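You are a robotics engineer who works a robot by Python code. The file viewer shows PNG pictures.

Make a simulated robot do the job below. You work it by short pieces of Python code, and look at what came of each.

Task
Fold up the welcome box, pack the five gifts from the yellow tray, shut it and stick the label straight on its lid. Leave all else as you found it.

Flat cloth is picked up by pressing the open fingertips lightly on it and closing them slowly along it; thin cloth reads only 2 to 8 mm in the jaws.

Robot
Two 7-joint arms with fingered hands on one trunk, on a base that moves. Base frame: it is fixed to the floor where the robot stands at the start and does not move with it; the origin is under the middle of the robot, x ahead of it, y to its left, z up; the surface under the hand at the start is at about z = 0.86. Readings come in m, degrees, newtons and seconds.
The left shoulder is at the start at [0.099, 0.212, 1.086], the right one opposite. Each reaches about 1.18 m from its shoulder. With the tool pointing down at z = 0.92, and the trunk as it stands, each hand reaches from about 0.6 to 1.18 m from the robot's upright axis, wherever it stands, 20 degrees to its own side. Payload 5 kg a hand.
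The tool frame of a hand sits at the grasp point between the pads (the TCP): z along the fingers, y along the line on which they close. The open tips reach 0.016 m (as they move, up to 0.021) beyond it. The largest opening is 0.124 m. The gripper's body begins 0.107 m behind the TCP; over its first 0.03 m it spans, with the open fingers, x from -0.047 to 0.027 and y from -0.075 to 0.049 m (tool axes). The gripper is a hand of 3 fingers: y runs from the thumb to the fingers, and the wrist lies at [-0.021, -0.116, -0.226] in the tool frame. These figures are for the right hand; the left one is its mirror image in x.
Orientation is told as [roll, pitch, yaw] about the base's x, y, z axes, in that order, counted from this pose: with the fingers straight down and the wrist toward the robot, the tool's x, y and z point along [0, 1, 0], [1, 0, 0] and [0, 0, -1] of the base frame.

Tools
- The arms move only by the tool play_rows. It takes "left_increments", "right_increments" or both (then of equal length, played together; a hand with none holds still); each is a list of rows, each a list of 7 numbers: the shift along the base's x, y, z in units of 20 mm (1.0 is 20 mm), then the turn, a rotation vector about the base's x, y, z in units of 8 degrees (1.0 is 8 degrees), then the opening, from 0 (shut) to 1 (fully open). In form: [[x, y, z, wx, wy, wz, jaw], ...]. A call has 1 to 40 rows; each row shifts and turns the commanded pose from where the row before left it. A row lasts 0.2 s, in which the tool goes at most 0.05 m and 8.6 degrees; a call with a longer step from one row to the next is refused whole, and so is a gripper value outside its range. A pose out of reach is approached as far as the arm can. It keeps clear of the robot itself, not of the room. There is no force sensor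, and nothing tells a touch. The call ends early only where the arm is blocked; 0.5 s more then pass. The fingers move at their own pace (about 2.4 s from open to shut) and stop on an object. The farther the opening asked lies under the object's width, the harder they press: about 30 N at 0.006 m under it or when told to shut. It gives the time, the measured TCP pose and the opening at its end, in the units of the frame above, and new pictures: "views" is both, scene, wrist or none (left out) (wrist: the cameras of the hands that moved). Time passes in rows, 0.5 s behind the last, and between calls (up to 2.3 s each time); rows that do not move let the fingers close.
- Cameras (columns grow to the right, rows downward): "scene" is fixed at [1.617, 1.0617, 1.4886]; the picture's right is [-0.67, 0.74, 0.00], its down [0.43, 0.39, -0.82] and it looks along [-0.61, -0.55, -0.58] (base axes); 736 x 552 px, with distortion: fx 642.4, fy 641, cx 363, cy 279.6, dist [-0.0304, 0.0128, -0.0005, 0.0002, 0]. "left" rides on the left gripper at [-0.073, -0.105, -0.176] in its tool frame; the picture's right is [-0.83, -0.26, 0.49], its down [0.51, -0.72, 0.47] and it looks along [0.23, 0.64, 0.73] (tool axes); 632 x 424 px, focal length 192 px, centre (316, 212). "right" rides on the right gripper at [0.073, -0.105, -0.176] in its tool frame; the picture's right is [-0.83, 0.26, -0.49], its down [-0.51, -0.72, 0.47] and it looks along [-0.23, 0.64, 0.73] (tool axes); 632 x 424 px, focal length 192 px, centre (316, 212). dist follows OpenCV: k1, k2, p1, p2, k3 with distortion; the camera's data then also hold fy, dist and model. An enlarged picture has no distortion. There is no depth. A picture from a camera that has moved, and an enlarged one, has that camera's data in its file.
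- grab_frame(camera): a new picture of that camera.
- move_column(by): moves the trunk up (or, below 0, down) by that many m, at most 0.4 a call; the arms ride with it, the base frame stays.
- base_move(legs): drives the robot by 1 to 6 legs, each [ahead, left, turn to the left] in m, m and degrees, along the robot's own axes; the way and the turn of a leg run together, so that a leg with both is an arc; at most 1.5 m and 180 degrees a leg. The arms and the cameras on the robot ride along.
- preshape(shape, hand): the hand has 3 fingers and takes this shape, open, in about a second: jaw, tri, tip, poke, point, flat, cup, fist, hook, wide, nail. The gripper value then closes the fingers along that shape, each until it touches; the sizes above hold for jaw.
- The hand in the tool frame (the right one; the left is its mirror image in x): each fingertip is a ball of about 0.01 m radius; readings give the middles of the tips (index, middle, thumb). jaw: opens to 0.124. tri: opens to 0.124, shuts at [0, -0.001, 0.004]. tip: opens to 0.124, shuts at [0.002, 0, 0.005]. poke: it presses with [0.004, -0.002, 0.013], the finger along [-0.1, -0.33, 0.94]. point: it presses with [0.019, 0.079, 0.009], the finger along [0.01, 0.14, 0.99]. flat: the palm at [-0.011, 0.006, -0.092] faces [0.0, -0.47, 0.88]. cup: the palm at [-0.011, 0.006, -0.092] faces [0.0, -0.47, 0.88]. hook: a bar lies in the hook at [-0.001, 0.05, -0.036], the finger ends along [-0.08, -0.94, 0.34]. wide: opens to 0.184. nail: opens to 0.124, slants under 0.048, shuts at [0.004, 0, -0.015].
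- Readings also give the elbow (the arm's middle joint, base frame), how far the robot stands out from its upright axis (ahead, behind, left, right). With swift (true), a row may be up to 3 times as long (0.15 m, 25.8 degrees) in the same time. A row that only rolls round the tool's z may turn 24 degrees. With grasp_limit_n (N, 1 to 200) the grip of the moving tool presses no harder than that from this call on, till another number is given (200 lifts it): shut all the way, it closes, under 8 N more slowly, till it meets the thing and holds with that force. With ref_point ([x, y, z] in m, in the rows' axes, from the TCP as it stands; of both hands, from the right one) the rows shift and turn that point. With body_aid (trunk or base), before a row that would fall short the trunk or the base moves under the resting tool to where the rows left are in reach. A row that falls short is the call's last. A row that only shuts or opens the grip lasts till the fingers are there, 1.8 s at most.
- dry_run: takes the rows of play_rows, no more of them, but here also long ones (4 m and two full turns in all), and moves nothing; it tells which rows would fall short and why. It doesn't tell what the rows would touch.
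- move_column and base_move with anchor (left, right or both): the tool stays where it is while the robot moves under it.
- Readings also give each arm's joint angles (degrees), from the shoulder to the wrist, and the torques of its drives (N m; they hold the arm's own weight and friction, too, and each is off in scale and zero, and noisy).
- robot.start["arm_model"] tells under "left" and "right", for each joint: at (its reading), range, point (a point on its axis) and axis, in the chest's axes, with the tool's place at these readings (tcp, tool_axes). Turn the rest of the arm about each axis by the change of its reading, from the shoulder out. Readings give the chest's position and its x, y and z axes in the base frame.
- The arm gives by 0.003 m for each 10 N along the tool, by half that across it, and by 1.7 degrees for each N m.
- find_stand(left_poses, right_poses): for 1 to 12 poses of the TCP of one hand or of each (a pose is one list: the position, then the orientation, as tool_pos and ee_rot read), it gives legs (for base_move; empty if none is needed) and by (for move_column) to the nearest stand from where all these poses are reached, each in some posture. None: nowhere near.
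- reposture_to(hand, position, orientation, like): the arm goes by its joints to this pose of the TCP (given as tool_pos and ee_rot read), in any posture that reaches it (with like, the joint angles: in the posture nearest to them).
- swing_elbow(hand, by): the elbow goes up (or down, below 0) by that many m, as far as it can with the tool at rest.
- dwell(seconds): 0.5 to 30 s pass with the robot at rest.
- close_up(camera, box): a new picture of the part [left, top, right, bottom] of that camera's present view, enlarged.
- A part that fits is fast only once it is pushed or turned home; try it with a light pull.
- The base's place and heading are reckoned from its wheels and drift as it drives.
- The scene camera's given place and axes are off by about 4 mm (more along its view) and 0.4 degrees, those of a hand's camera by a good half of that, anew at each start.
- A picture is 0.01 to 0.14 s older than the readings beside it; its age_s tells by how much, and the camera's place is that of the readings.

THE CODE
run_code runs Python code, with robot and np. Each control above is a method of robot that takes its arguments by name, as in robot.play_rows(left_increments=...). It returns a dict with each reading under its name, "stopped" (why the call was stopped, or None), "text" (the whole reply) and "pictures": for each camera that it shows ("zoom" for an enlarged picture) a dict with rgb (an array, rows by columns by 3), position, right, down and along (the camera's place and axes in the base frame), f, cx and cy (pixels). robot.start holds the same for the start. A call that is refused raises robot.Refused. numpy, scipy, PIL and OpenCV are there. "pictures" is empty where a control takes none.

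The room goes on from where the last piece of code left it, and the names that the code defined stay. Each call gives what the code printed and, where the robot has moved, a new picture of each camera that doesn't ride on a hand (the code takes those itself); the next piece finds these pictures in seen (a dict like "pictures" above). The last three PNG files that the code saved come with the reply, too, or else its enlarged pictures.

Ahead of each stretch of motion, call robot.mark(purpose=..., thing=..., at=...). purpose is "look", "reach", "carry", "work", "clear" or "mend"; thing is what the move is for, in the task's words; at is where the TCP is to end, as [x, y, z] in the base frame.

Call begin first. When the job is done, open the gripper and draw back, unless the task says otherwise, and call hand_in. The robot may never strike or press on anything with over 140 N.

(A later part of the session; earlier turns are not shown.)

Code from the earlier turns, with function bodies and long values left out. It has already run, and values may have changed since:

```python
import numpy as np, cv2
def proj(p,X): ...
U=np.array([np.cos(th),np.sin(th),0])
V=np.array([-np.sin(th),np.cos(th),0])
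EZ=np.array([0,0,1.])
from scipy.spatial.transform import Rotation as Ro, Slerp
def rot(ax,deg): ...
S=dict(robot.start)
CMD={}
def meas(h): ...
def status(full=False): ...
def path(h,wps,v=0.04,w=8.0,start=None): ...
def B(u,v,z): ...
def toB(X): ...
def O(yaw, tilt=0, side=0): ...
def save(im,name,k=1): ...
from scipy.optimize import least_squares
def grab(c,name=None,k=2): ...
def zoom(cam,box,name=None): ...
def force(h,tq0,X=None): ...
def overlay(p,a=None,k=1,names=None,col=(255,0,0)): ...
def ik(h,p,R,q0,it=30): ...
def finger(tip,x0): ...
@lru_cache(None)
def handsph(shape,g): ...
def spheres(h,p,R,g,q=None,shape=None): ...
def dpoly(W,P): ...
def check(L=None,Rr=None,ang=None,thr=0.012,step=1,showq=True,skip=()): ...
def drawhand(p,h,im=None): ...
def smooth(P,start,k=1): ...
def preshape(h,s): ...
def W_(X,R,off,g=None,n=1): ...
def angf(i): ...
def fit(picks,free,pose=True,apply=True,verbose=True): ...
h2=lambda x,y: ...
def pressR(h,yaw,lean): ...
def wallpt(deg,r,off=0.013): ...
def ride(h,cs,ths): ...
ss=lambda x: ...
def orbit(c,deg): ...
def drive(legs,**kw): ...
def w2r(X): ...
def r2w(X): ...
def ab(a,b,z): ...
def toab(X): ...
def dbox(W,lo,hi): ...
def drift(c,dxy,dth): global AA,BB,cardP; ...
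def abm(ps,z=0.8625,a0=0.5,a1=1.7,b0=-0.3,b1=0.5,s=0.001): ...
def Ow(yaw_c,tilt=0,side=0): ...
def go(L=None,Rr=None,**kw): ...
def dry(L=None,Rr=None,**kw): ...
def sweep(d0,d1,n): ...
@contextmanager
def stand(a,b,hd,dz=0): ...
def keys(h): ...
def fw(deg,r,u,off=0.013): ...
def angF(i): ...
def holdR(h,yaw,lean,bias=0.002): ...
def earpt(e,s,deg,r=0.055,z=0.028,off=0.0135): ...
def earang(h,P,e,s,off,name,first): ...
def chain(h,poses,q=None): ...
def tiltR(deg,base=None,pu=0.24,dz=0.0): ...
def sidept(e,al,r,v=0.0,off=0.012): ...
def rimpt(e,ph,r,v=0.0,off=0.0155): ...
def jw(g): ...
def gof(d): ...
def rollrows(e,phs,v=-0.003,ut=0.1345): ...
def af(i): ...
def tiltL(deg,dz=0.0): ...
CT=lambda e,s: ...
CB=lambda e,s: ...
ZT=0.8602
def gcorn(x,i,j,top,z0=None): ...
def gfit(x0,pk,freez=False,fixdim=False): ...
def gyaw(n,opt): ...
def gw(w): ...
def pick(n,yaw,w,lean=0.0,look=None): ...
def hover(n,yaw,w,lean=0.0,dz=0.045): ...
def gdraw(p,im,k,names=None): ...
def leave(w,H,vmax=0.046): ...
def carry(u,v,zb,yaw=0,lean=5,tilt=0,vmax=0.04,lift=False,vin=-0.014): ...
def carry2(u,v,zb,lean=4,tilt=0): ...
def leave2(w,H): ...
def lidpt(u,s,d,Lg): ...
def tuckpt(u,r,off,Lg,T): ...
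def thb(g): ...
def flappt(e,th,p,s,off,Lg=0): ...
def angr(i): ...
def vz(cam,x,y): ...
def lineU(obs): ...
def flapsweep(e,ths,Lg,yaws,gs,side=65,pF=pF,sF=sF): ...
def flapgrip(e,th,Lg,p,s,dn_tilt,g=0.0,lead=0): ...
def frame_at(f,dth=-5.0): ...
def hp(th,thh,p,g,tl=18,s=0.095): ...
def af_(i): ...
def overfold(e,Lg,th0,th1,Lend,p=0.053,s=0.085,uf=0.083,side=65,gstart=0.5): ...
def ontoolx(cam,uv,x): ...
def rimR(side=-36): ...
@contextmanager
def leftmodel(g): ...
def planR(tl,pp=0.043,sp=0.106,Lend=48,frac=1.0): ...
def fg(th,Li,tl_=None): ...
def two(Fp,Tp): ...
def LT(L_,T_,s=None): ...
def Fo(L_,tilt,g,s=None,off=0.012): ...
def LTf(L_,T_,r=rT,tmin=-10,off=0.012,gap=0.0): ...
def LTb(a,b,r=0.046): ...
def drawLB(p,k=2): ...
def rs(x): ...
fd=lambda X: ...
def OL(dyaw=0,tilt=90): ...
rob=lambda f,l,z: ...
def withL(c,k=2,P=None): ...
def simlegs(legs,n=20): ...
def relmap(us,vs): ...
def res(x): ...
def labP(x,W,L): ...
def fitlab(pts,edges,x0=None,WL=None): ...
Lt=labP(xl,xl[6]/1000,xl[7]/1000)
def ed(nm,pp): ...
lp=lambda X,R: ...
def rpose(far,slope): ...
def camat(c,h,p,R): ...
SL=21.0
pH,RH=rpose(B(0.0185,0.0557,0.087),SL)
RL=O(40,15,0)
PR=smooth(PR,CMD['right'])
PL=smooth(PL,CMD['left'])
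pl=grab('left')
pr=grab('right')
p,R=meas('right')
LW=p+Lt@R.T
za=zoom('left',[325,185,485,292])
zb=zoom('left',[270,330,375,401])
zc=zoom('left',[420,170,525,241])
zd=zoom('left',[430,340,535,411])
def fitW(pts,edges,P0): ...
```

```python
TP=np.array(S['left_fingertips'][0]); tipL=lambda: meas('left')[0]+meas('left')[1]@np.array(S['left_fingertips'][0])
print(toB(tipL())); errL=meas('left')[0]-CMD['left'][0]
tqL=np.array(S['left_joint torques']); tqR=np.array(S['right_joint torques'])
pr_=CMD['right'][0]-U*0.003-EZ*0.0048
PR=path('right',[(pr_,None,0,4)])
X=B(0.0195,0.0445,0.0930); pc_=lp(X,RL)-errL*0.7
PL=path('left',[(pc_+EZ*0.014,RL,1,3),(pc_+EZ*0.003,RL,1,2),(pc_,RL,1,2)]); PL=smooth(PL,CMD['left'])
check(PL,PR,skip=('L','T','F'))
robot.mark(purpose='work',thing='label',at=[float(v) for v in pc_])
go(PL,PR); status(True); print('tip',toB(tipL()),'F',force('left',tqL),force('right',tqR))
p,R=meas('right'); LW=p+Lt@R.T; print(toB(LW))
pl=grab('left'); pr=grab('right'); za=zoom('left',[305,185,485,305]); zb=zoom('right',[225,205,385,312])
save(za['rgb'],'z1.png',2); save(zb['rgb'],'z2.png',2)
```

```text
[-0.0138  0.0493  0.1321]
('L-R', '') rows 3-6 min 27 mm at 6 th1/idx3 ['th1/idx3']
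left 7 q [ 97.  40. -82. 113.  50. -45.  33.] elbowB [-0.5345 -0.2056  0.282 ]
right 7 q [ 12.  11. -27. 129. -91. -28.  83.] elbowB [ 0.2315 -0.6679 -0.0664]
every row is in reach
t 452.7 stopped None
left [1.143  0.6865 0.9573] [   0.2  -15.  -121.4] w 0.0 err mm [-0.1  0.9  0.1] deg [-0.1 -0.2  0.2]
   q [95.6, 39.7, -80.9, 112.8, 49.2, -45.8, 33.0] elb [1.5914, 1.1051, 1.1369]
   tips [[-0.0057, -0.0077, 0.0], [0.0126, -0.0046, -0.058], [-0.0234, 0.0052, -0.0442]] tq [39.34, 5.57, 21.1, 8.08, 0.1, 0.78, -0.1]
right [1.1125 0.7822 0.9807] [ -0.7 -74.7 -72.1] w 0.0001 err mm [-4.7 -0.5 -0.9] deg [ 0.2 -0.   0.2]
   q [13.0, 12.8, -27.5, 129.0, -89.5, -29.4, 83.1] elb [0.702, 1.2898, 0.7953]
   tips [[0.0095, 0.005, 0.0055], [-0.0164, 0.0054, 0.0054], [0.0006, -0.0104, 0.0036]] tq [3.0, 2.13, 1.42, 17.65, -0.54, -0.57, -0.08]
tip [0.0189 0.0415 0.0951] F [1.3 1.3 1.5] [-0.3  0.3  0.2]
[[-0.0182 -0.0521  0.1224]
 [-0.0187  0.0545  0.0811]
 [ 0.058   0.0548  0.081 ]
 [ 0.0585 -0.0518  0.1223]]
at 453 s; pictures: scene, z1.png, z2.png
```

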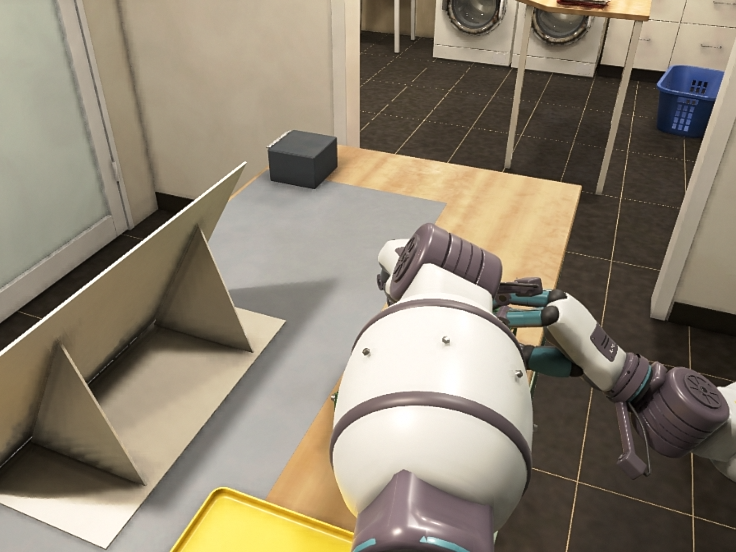

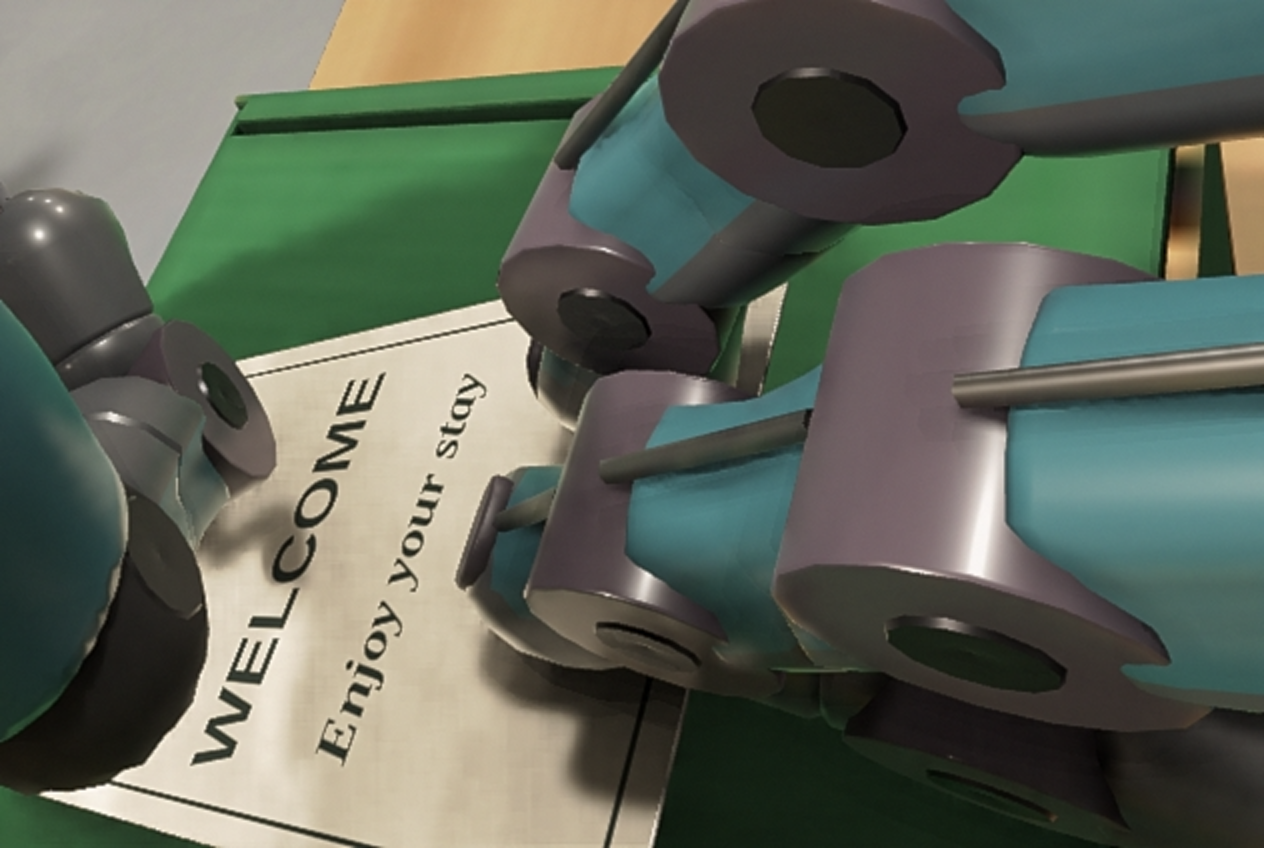

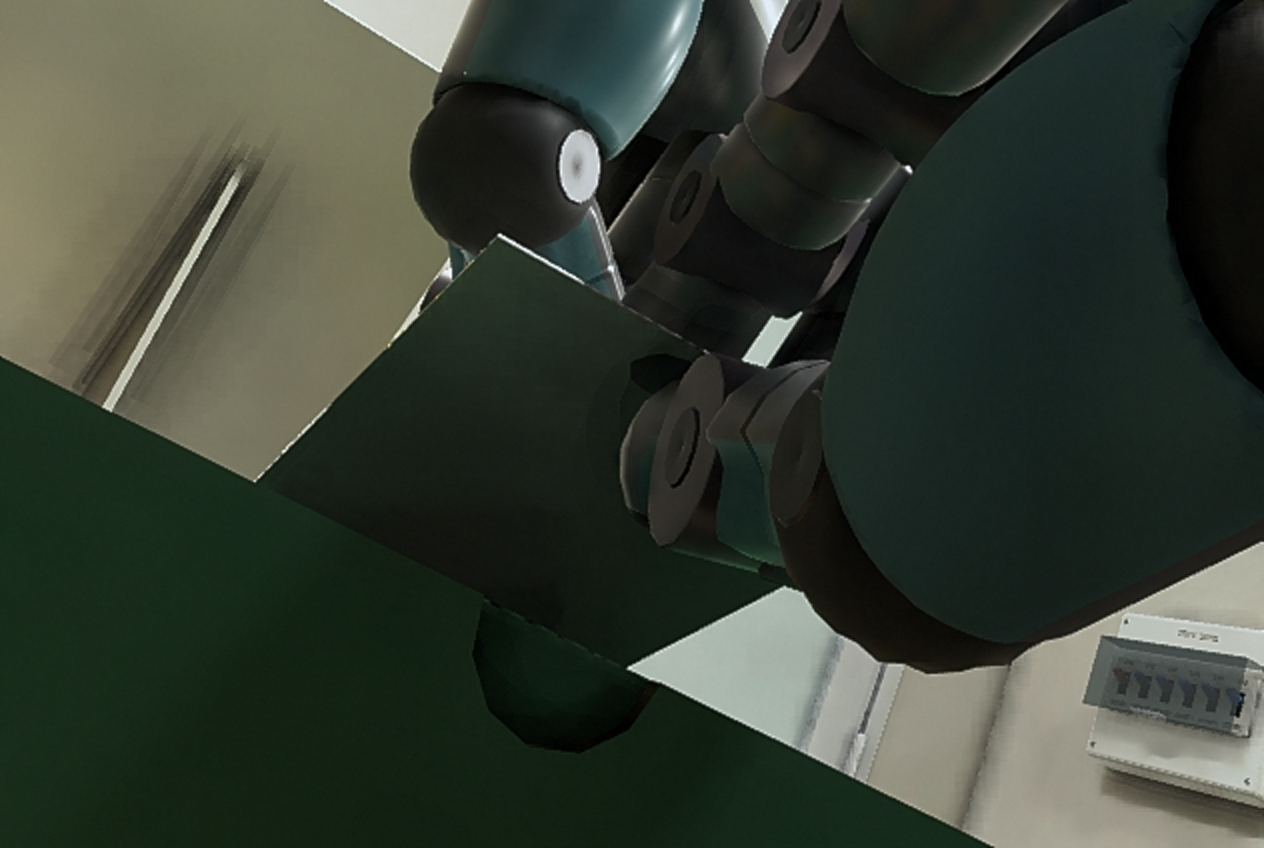

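```python
l0=CMD['left'][0].copy(); r0,RR,_=CMD['right']
dz=[-0.001,-0.002,-0.002,-0.0023,-0.0027,-0.0032,-0.004,-0.005,-0.0058,-0.006,-0.006,-0.006]
dv=[0,0,0,0,-0.003,-0.007,-0.011,-0.016,-0.022,-0.031,-0.043,-0.055]
gg=[0,0,0.07,0.07]+[0.07]*8
PL=[[l0+EZ*z,RL,1.0] for z in dz]; PR=[[r0+V*v,RR,g] for v,g in zip(dv,gg)]
check(PL,PR,thr=0.008)
robot.mark(purpose='work',thing='label',at=[float(v) for v in PL[-1][0]])
go(PL,PR); status(True); print('tip',toB(tipL()),'F',force('left',tqL),force('right',tqR))
pl=grab('left','l.png',2); pr=grab('right'); za=zoom('left',[305,185,505,319]); zb=zoom('right',[185,205,385,339])
save(za['rgb'],'z1.png',2); save(zb['rgb'],'z2.png',2)
```

```text
('L-R', '') rows 0-4 min 25 mm at 3 th1/idx3 ['th1/idx3']
('left', 'L') rows 0-11 min -4 mm at 9 idx3 ['idx3']
('right', 'L') rows 2-5 min 5 mm at 2 th1 ['th1', 'th2']
('right', 'T') rows 2-5 min 5 mm at 2 th1 ['th1', 'th2']
left 12 q [ 95.  40. -81. 112.  49. -45.  33.] elbowB [-0.5336 -0.2077  0.2738]
right 12 q [  7.  14. -30. 133. -96. -32.  86.] elbowB [ 0.2589 -0.7117 -0.0521]
every row is in reach
t 456.4 stopped None
left [1.1415 0.6839 0.9538] [   0.1  -15.2 -121.5] w 0.0 err mm [-1.6 -1.7  2.6] deg [-0.2  0.   0. ]
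   q [95.9, 39.6, -81.6, 112.6, 48.7, -45.2, 33.5] elb [1.5883, 1.102, 1.134]
   tips [[-0.0055, -0.0008, 0.0021], [0.0126, -0.0046, -0.058], [-0.0078, -0.0043, -0.0495]] tq [38.34, 5.82, 19.61, 8.19, 0.34, 0.27, -0.16]
right [1.0972 0.8342 0.9832] [ -0.6 -74.6 -72.3] w 0.0098 err mm [-2.5 -0.7  1.6] deg [0.3 0.  0.1]
   q [7.0, 15.3, -29.8, 134.0, -94.7, -31.8, 85.6] elb [0.6699, 1.3328, 0.8089]
   tips [[0.0095, 0.0137, 0.0046], [-0.0151, 0.015, 0.005], [-0.0006, -0.0168, 0.0034]] tq [0.64, 2.81, 0.58, 17.86, -0.6, -0.69, 0.08]
tip [0.0265 0.0483 0.0914] F [2.7 2.6 3. ] [-0.9  7.   0.7]
at 456 s; pictures: scene, l.png, z1.png, z2.png
```

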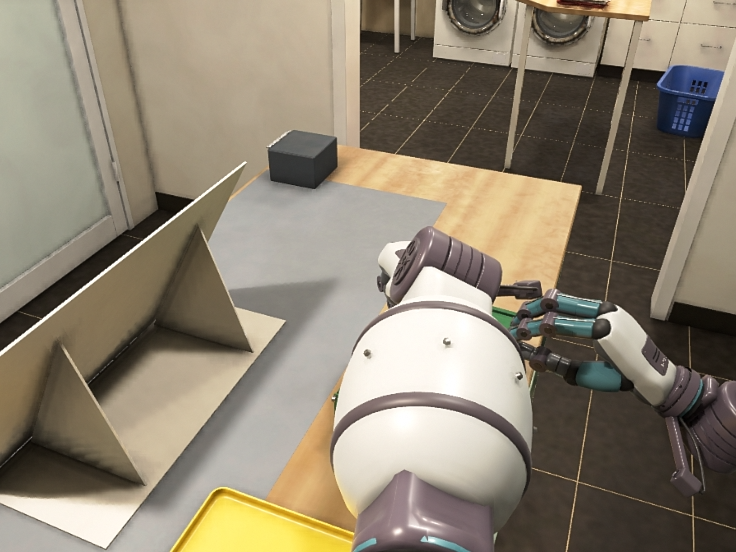

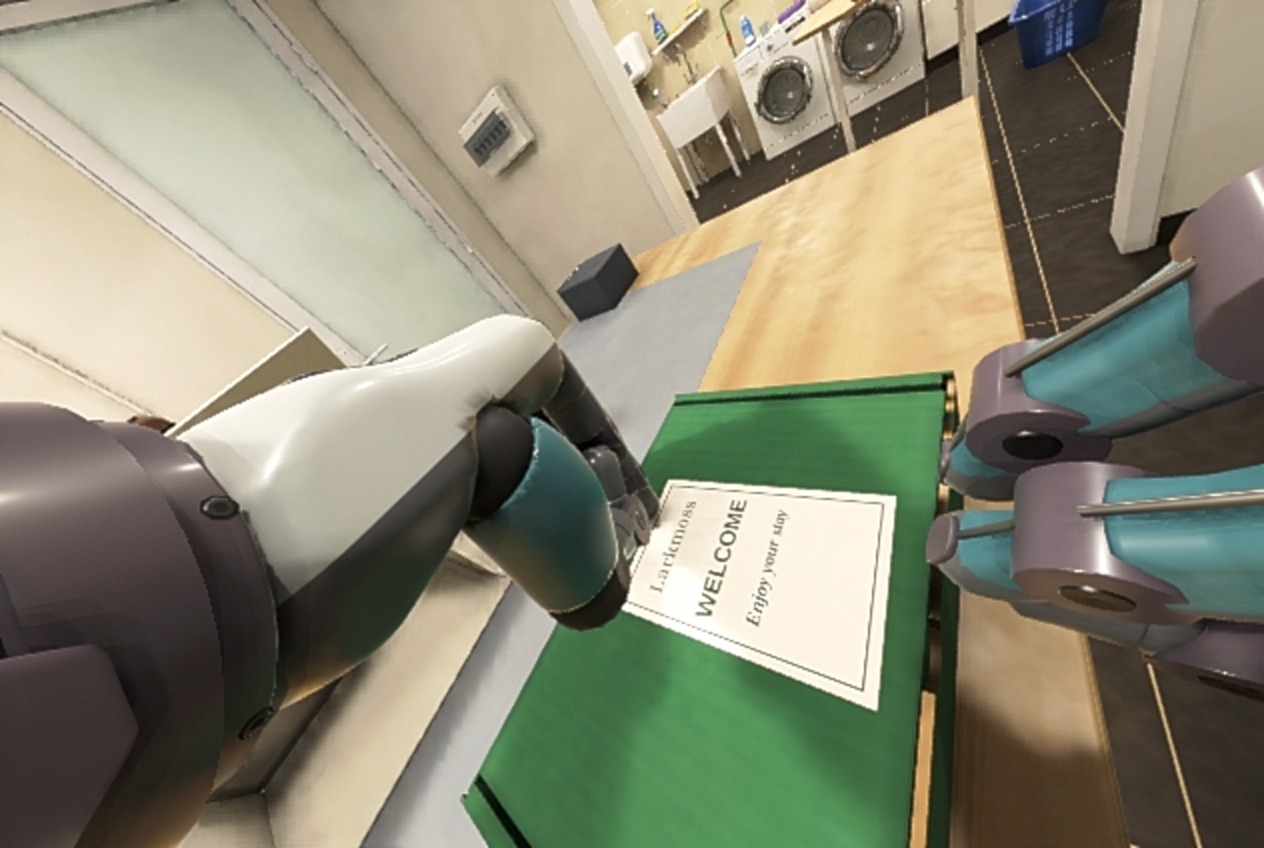

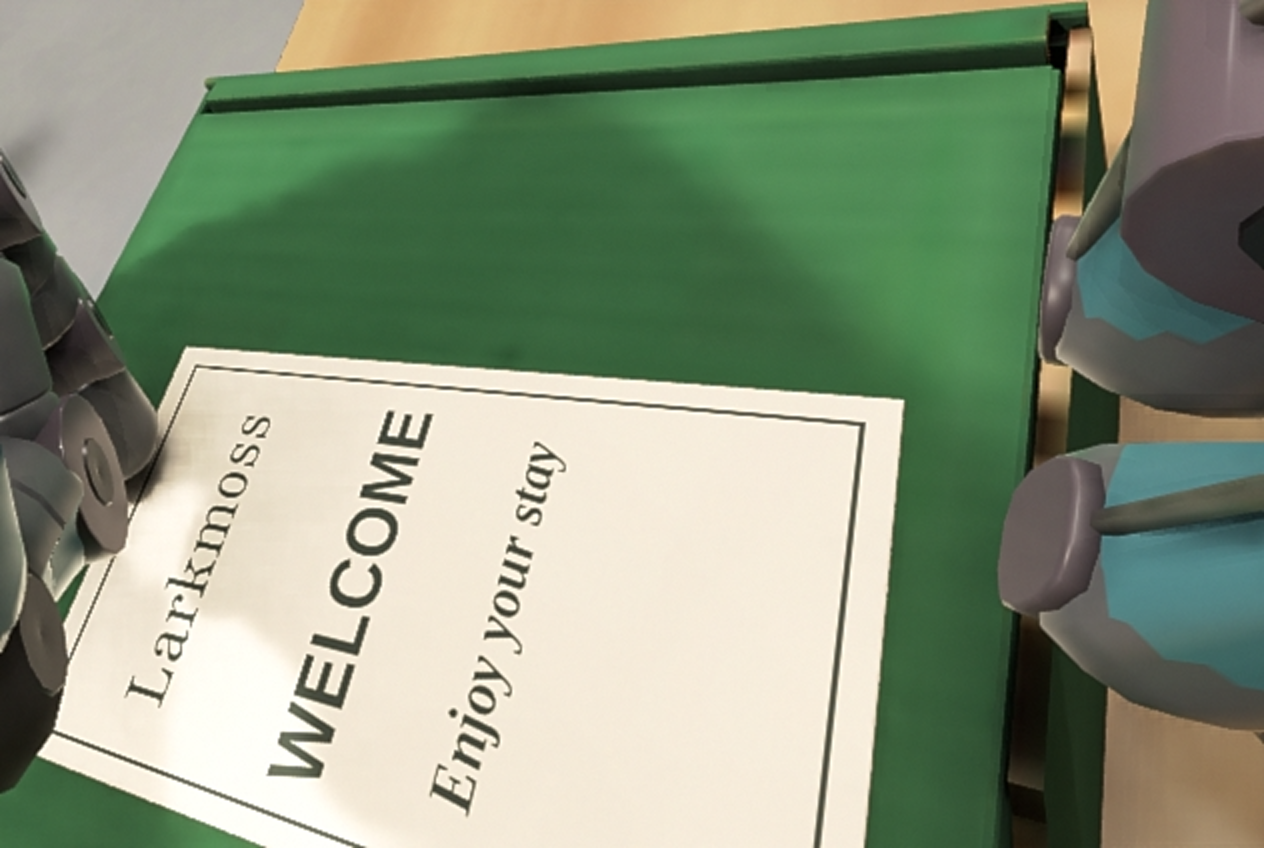

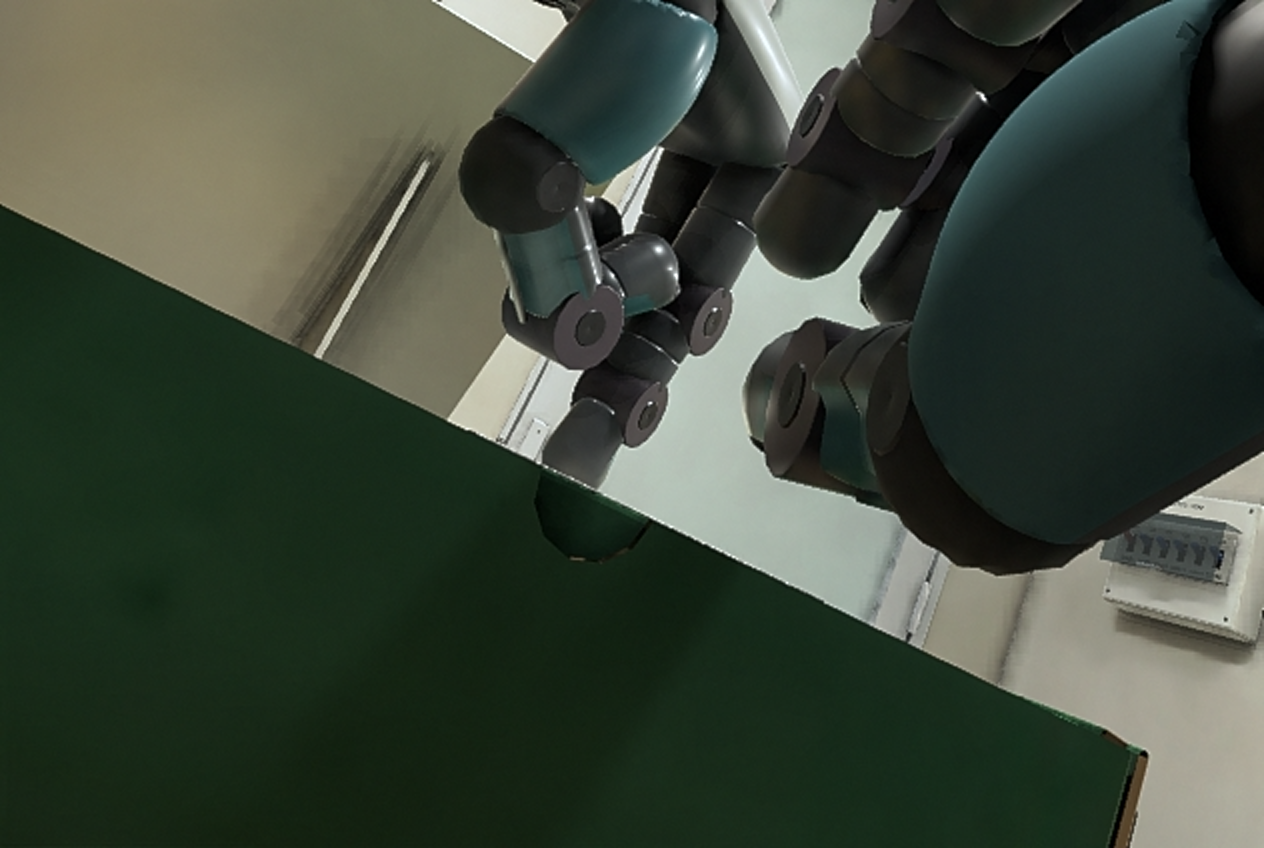

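```python
zl=ZT+0.081
ed('hinge',[(pl,h2(479,773)),(za,h2(97,300)),(za,h2(200,114))])
ed('front',[(pl,h2(908,847)),(za,h2(1000,847)),(za,h2(1058,69))])
ed('right',[(za,h2(1052,68)),(za,h2(212,113))])
ed('lab right',[(za,h2(904,400)),(za,h2(186,347))]); ed('lab near',[(pl,h2(878,709)),(za,h2(866,847)),(za,h2(904,400))]); ed('lab left',[(pl,h2(878,709)),(za,h2(266,847)),(za,h2(39,757))]); ed('lab far',[(za,h2(83,572)),(za,h2(186,347))])
ed('left',[(pl,h2(530,847)),(pl,h2(479,773))])
```

```text
hinge [[-0.1116, 0.0782, 0.081], [0.0627, 0.0787, 0.081], [0.1159, 0.0772, 0.081]] -0.23
front [[-0.0457, -0.079, 0.081], [0.0065, -0.0793, 0.081], [0.1145, -0.0786, 0.081]] 0.13
right [[0.1148, -0.078, 0.081], [0.116, 0.0738, 0.081]] 89.55
lab right [[0.0575, -0.066, 0.081], [0.0536, 0.0498, 0.081]] 91.9
lab near [[-0.0185, -0.069, 0.081], [0.0025, -0.0683, 0.081], [0.0575, -0.066, 0.081]] 2.25
lab left [[-0.0185, -0.069, 0.081], [-0.0216, -0.0023, 0.081], [-0.0233, 0.0404, 0.081]] 92.53
lab far [[0.0066, 0.0489, 0.081], [0.0536, 0.0498, 0.081]] 1.09
left [[-0.1119, 0.0333, 0.081], [-0.1116, 0.0782, 0.081]] 89.66
at 456 s; pictures: none, as the robot has not moved
```

```python
l0,RL0,_=CMD['left']; X0=l0+RL0@np.array(S['left_fingertips'][0]); tp=np.array(S['left_fingertips'][0])
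PL=[]
for t in(0.25,0.5,0.75,1.0):
    R=rot(EZ,-2.2*t)@RL0; PL.append([X0+(U*0.005+V*0.007)*t-R@tp,R,1.0])
robot.mark(purpose='work',thing='label',at=[float(v) for v in PL[-1][0]])
go(PL,None); status(True); print('tip',toB(tipL()),'F',force('left',tqL))
pl=grab('left','l.png',2); za=zoom('left',[305,180,515,321]); zb=zoom('left',[305,283,515,424])
save(za['rgb'],'z1.png',2); save(zb['rgb'],'z2.png',2)
```

```text
every row is in reach
t 457.7 stopped None
left [1.1394 0.6776 0.9533] [  -0.1  -15.3 -123.8] w 0.0 err mm [-1.   0.4  2.1] deg [-0.2  0.2 -0.1]
   q [96.6, 39.1, -82.2, 110.6, 52.3, -42.9, 29.5] elb [1.5841, 1.0983, 1.1382]
   tips [[-0.0053, -0.0014, 0.0026], [0.0126, -0.0046, -0.058], [-0.0085, -0.0036, -0.0499]] tq [38.06, 4.64, 19.41, 6.23, -0.18, 0.59, -0.2]
right [1.0969 0.8342 0.9834] [ -0.7 -74.7 -72.3] w 0.0098 err mm [-2.8 -0.7  1.8] deg [ 0.2 -0.   0. ]
   q [7.0, 15.3, -29.8, 133.9, -94.7, -31.8, 85.7] elb [0.6696, 1.3323, 0.8088]
   tips [[0.0095, 0.0137, 0.0046], [-0.0151, 0.015, 0.005], [-0.0006, -0.0168, 0.0034]] tq [0.28, 3.37, 1.29, 17.98, -0.58, -0.58, -0.1]
tip [0.0298 0.0533 0.0902] F [-1.4 -2.   5.9]
at 458 s; pictures: scene, l.png, z1.png, z2.png
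```

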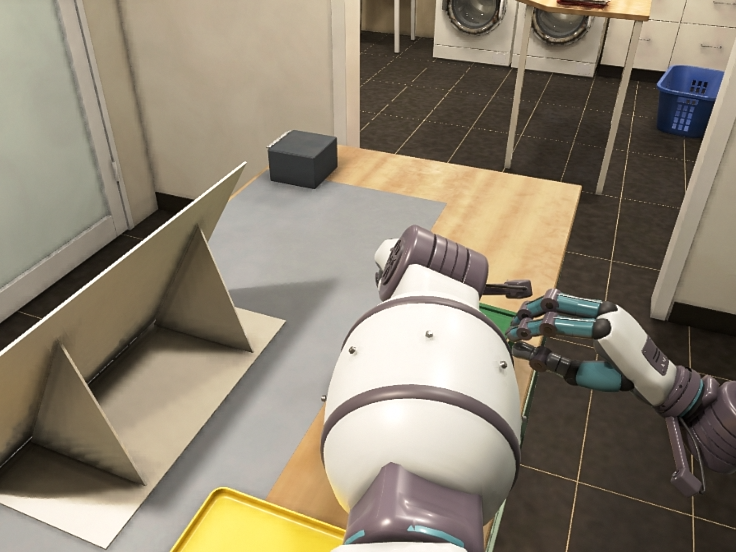

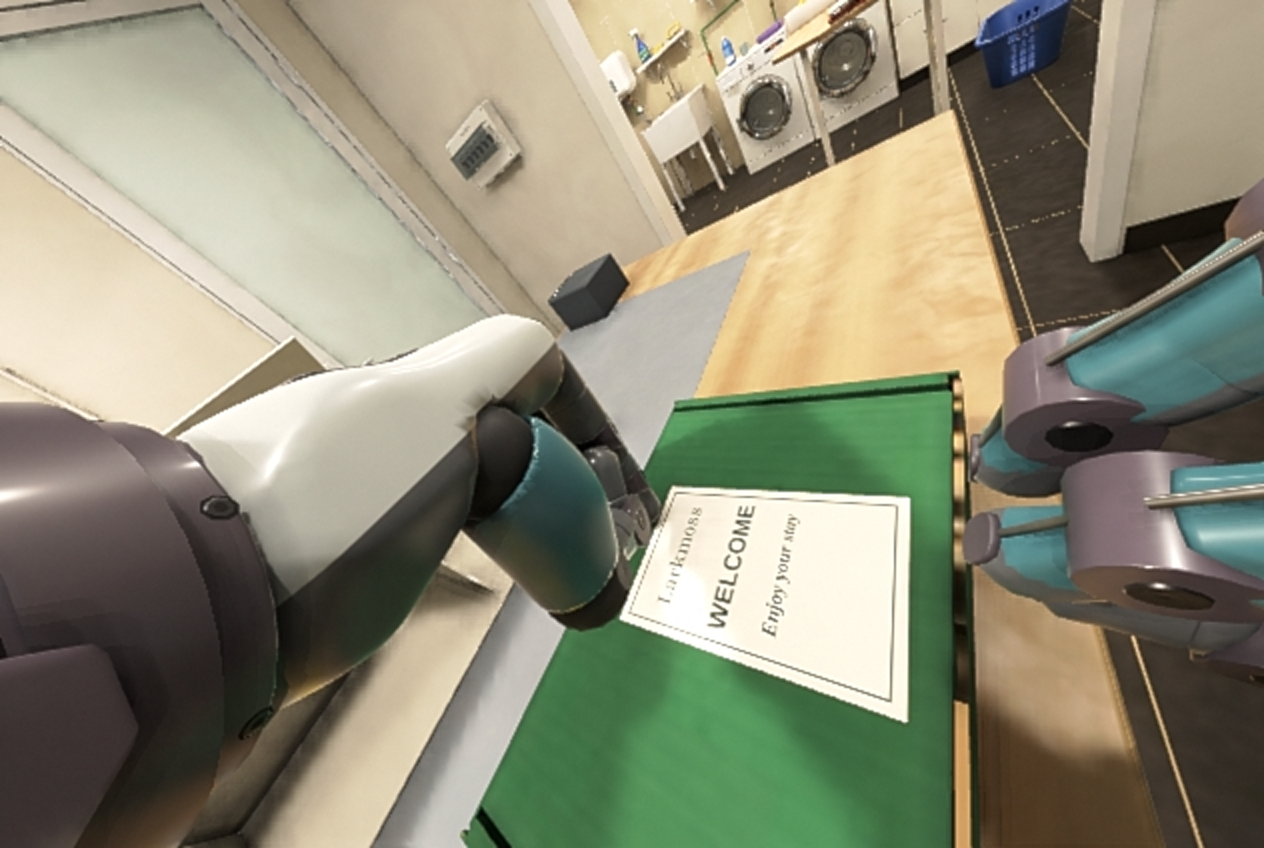

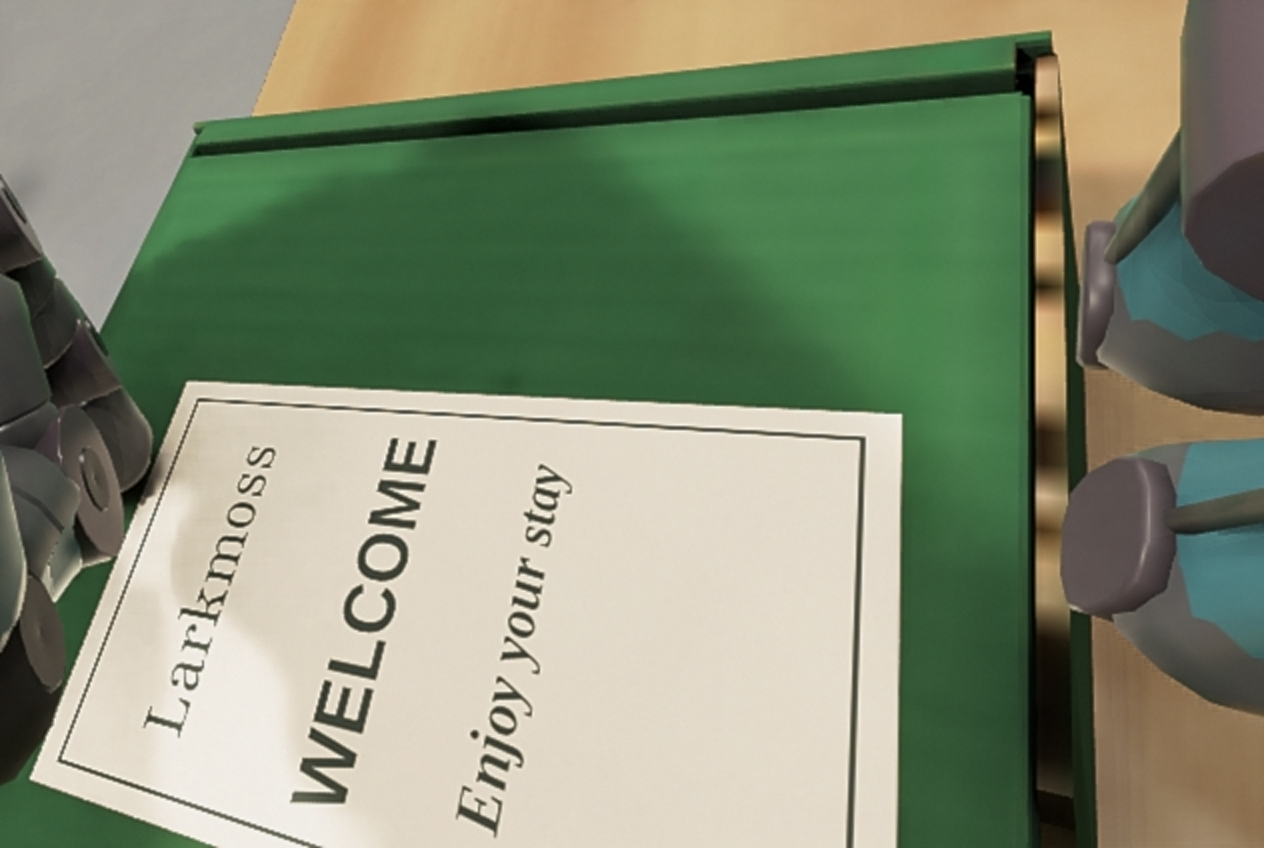

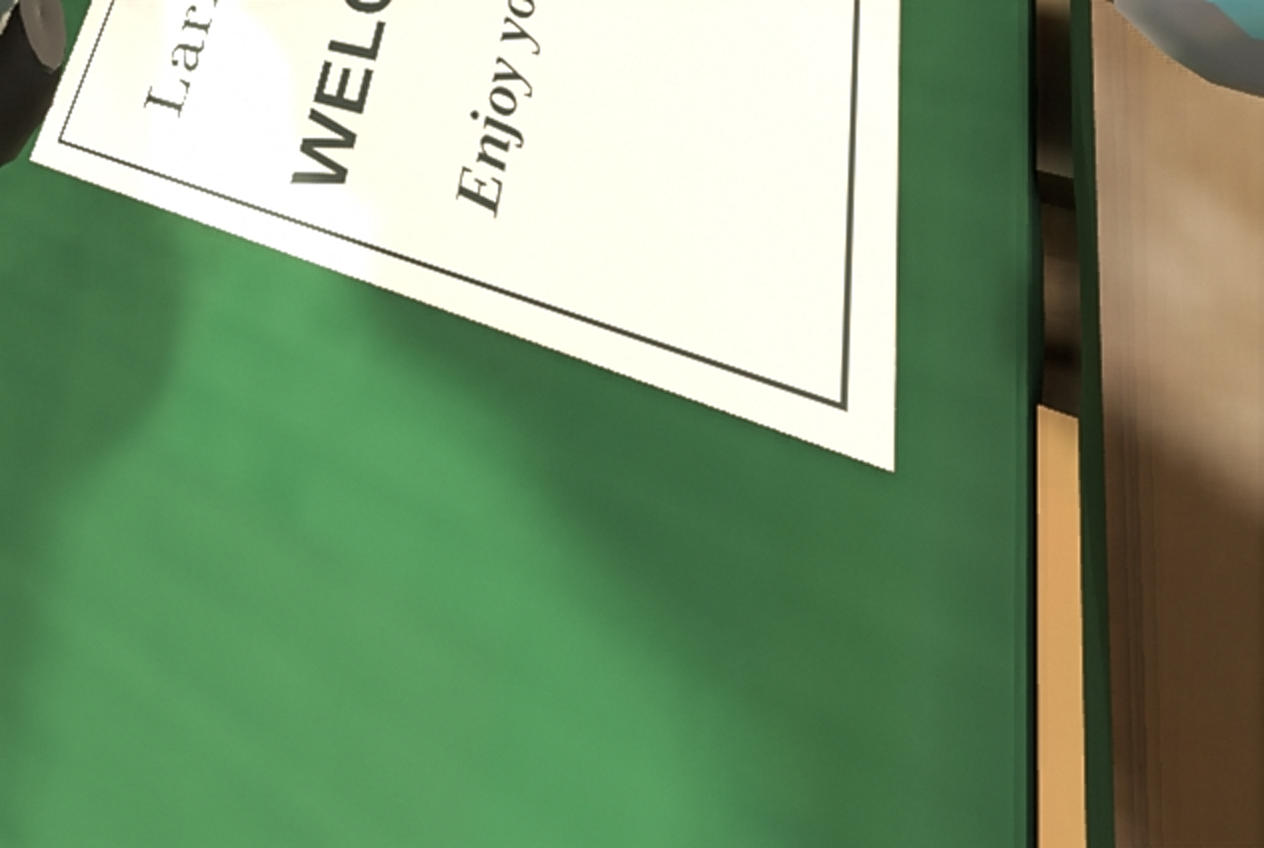

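```python
ed('hinge',[(pl,h2(478,809)),(za,h2(100,332)),(za,h2(187,157))])
ed('front',[(zb,h2(1032,847)),(za,h2(1030,847)),(za,h2(1029,96))])
ed('right',[(za,h2(1022,94)),(za,h2(198,156))])
ed('lab right',[(za,h2(902,414)),(za,h2(188,381))]); ed('lab near',[(zb,h2(895,471)),(za,h2(902,414))]); ed('lab left',[(zb,h2(895,471)),(zb,h2(30,159))]); ed('lab far',[(za,h2(30,778)),(za,h2(188,381))])
```

```text
hinge [[-0.1126, 0.078, 0.081], [0.0652, 0.0786, 0.081], [0.1169, 0.0783, 0.081]] 0.07
front [[-0.0404, -0.0796, 0.081], [0.0081, -0.0793, 0.081], [0.1154, -0.0789, 0.081]] 0.26
right [[0.116, -0.0781, 0.081], [0.1169, 0.075, 0.081]] 89.65
lab right [[0.0587, -0.0662, 0.081], [0.0547, 0.0496, 0.081]] 92.01
lab near [[-0.018, -0.0693, 0.081], [0.0587, -0.0662, 0.081]] 2.34
lab left [[-0.018, -0.0693, 0.081], [-0.0224, 0.0467, 0.081]] 92.21
lab far [[-0.0224, 0.0467, 0.081], [0.0547, 0.0496, 0.081]] 2.14
at 458 s; pictures: none, as the robot has not moved
```

```python
l0,RL0,_=CMD['left']; tp=np.array(S['left_fingertips'][0]); Xc=l0+RL0@tp; print(toB(Xc))
RL=O(40,15,0); lq=lambda u,v,z,R=RL:B(u,v,z)-R@tp
R2=O(37.8,15,0)
PL=path('left',[(l0+EZ*0.012-V*0.003,None,1,2),(lq(0.017,-0.006,0.099),RL,1,2),(lq(0.017,-0.009,0.0905),RL,1,2),(lq(0.017,-0.009,0.0895),RL,1,1),(lq(0.020,-0.001,0.0895,R2),R2,1,3),(lq(0.020,-0.001,0.086,R2),R2,1,2),(None,None,1,1)])
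r0,RR,_=CMD['right']
PR=path('right',[(r0+U*0.03-V*0.012+EZ*0.025,RR,0.15,2),(B(0.24,-0.11,0.22),O(98,66),1.0,9)]); PR=smooth(PR,CMD['right'])
check(PL,PR,thr=0.01)
robot.mark(purpose='work',thing='label',at=[float(v) for v in PL[-1][0]])
go(PL,PR); status(True); print('tip',toB(tipL()),'F',force('left',tqL))
pl=grab('left','l.png',2); pr=grab('right','r.png',2); za=zoom('left',[235,175,465,329]); save(za['rgb'],'z1.png',2)
```

```text
[0.0289 0.0541 0.0881]
('left', 'L') rows 0-12 min -7 mm at 11 idx3 ['idx3']
('right', 'IK') rows 5-12 min -39 mm at 8  ['']
left 13 q [ 95.  42. -83. 119.  47. -45.  36.] elbowB [-0.5521 -0.2192  0.2758]
right 13 q [ -6.  48.  10. 144. -41. -25.  82.] elbowB [ 0.5165 -0.732   0.115 ]
right hand would fall short: row 6, 7, 8, 9, 10, 11 (row 6: joint 4 at its end (1 is at the shoulder); short by 0.024 m and 2.0 degrees; the last pose is in reach with the trunk moved by 0.05 m; with body_aid the robot looks for a place from which the rows are in reach)
Traceback (most recent call last):
  File "code253", line 9, in <module>
    go(PL,PR); status(True); print('tip',toB(tipL()),'F',force('left',tqL))
    ~~^^^^^^^
  File "code39", line 4, in go
    if 'every row is in reach' not in r['text']: raise RuntimeError('not in reach')
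                                                 ^^^^^^^^^^^^^^^^^^^^^^^^^^^^^^^^^^
RuntimeError: not in reach
at 458 s; pictures: scene
```

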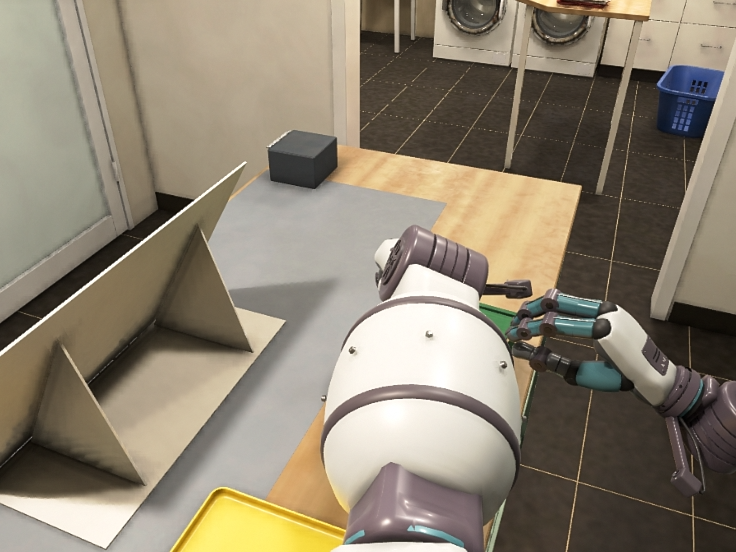

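```python
PR=path('right',[(r0+U*0.04+EZ*0.022,RR,0.1,2),(B(0.16,-0.085,0.165),O(102,73),0.45,4),(B(0.27,-0.07,0.185),O(112,70),1.0,5)]); PR=smooth(PR,CMD['right'])
check(PL,PR,thr=0.02)
robot.mark(purpose='work',thing='label',at=[float(v) for v in PL[-1][0]])
go(PL,PR); status(True); print('tip',toB(tipL()),'F',force('left',tqL))
pl=grab('left','l.png',2); pr=grab('right','r.png',2); za=zoom('left',[235,175,465,329]); save(za['rgb'],'z1.png',2)
```

```text
('left', 'L') rows 0-12 min -7 mm at 11 idx3 ['idx3']
left 13 q [ 95.  42. -83. 119.  47. -45.  36.] elbowB [-0.5521 -0.2192  0.2758]
right 13 q [  5.  29.  19. 131. -72.  17. 114.] elbowB [ 0.3994 -0.7124  0.0048]
every row is in reach
t 460.8 stopped None
left [1.1293 0.7303 0.9529] [   0.1  -15.3 -123.5] w 0.0 err mm [-2.2 -2.   3.8] deg [-0.3  0.1  0.2]
   q [94.1, 42.1, -81.4, 119.0, 46.3, -46.2, 35.4] elb [1.5976, 1.1245, 1.1277]
   tips [[-0.0048, 0.0011, 0.0039], [0.0126, -0.0046, -0.058], [-0.0083, -0.0035, -0.0497]] tq [36.52, 5.96, 18.6, 8.25, 0.22, 0.68, -0.2]
right [0.8633 0.7189 1.0438] [  0.2 -70.  -49.5] w 0.0897 err mm [-5.2 -3.  -1.4] deg [ 0.  -0.1  0.2]
   q [3.9, 30.9, 19.4, 130.5, -67.9, 16.2, 111.6] elb [0.529, 1.2916, 0.8738]
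   tips [[0.008, 0.0563, 0.0056], [-0.0164, 0.0554, 0.0052], [-0.0004, -0.0564, 0.0027]] tq [1.55, 24.64, 10.47, 13.98, 0.38, -1.43, -0.05]
tip [0.0246 0.0023 0.0892] F [-0.9  0.2  5.6]
at 461 s; pictures: scene, l.png, r.png, z1.png
```

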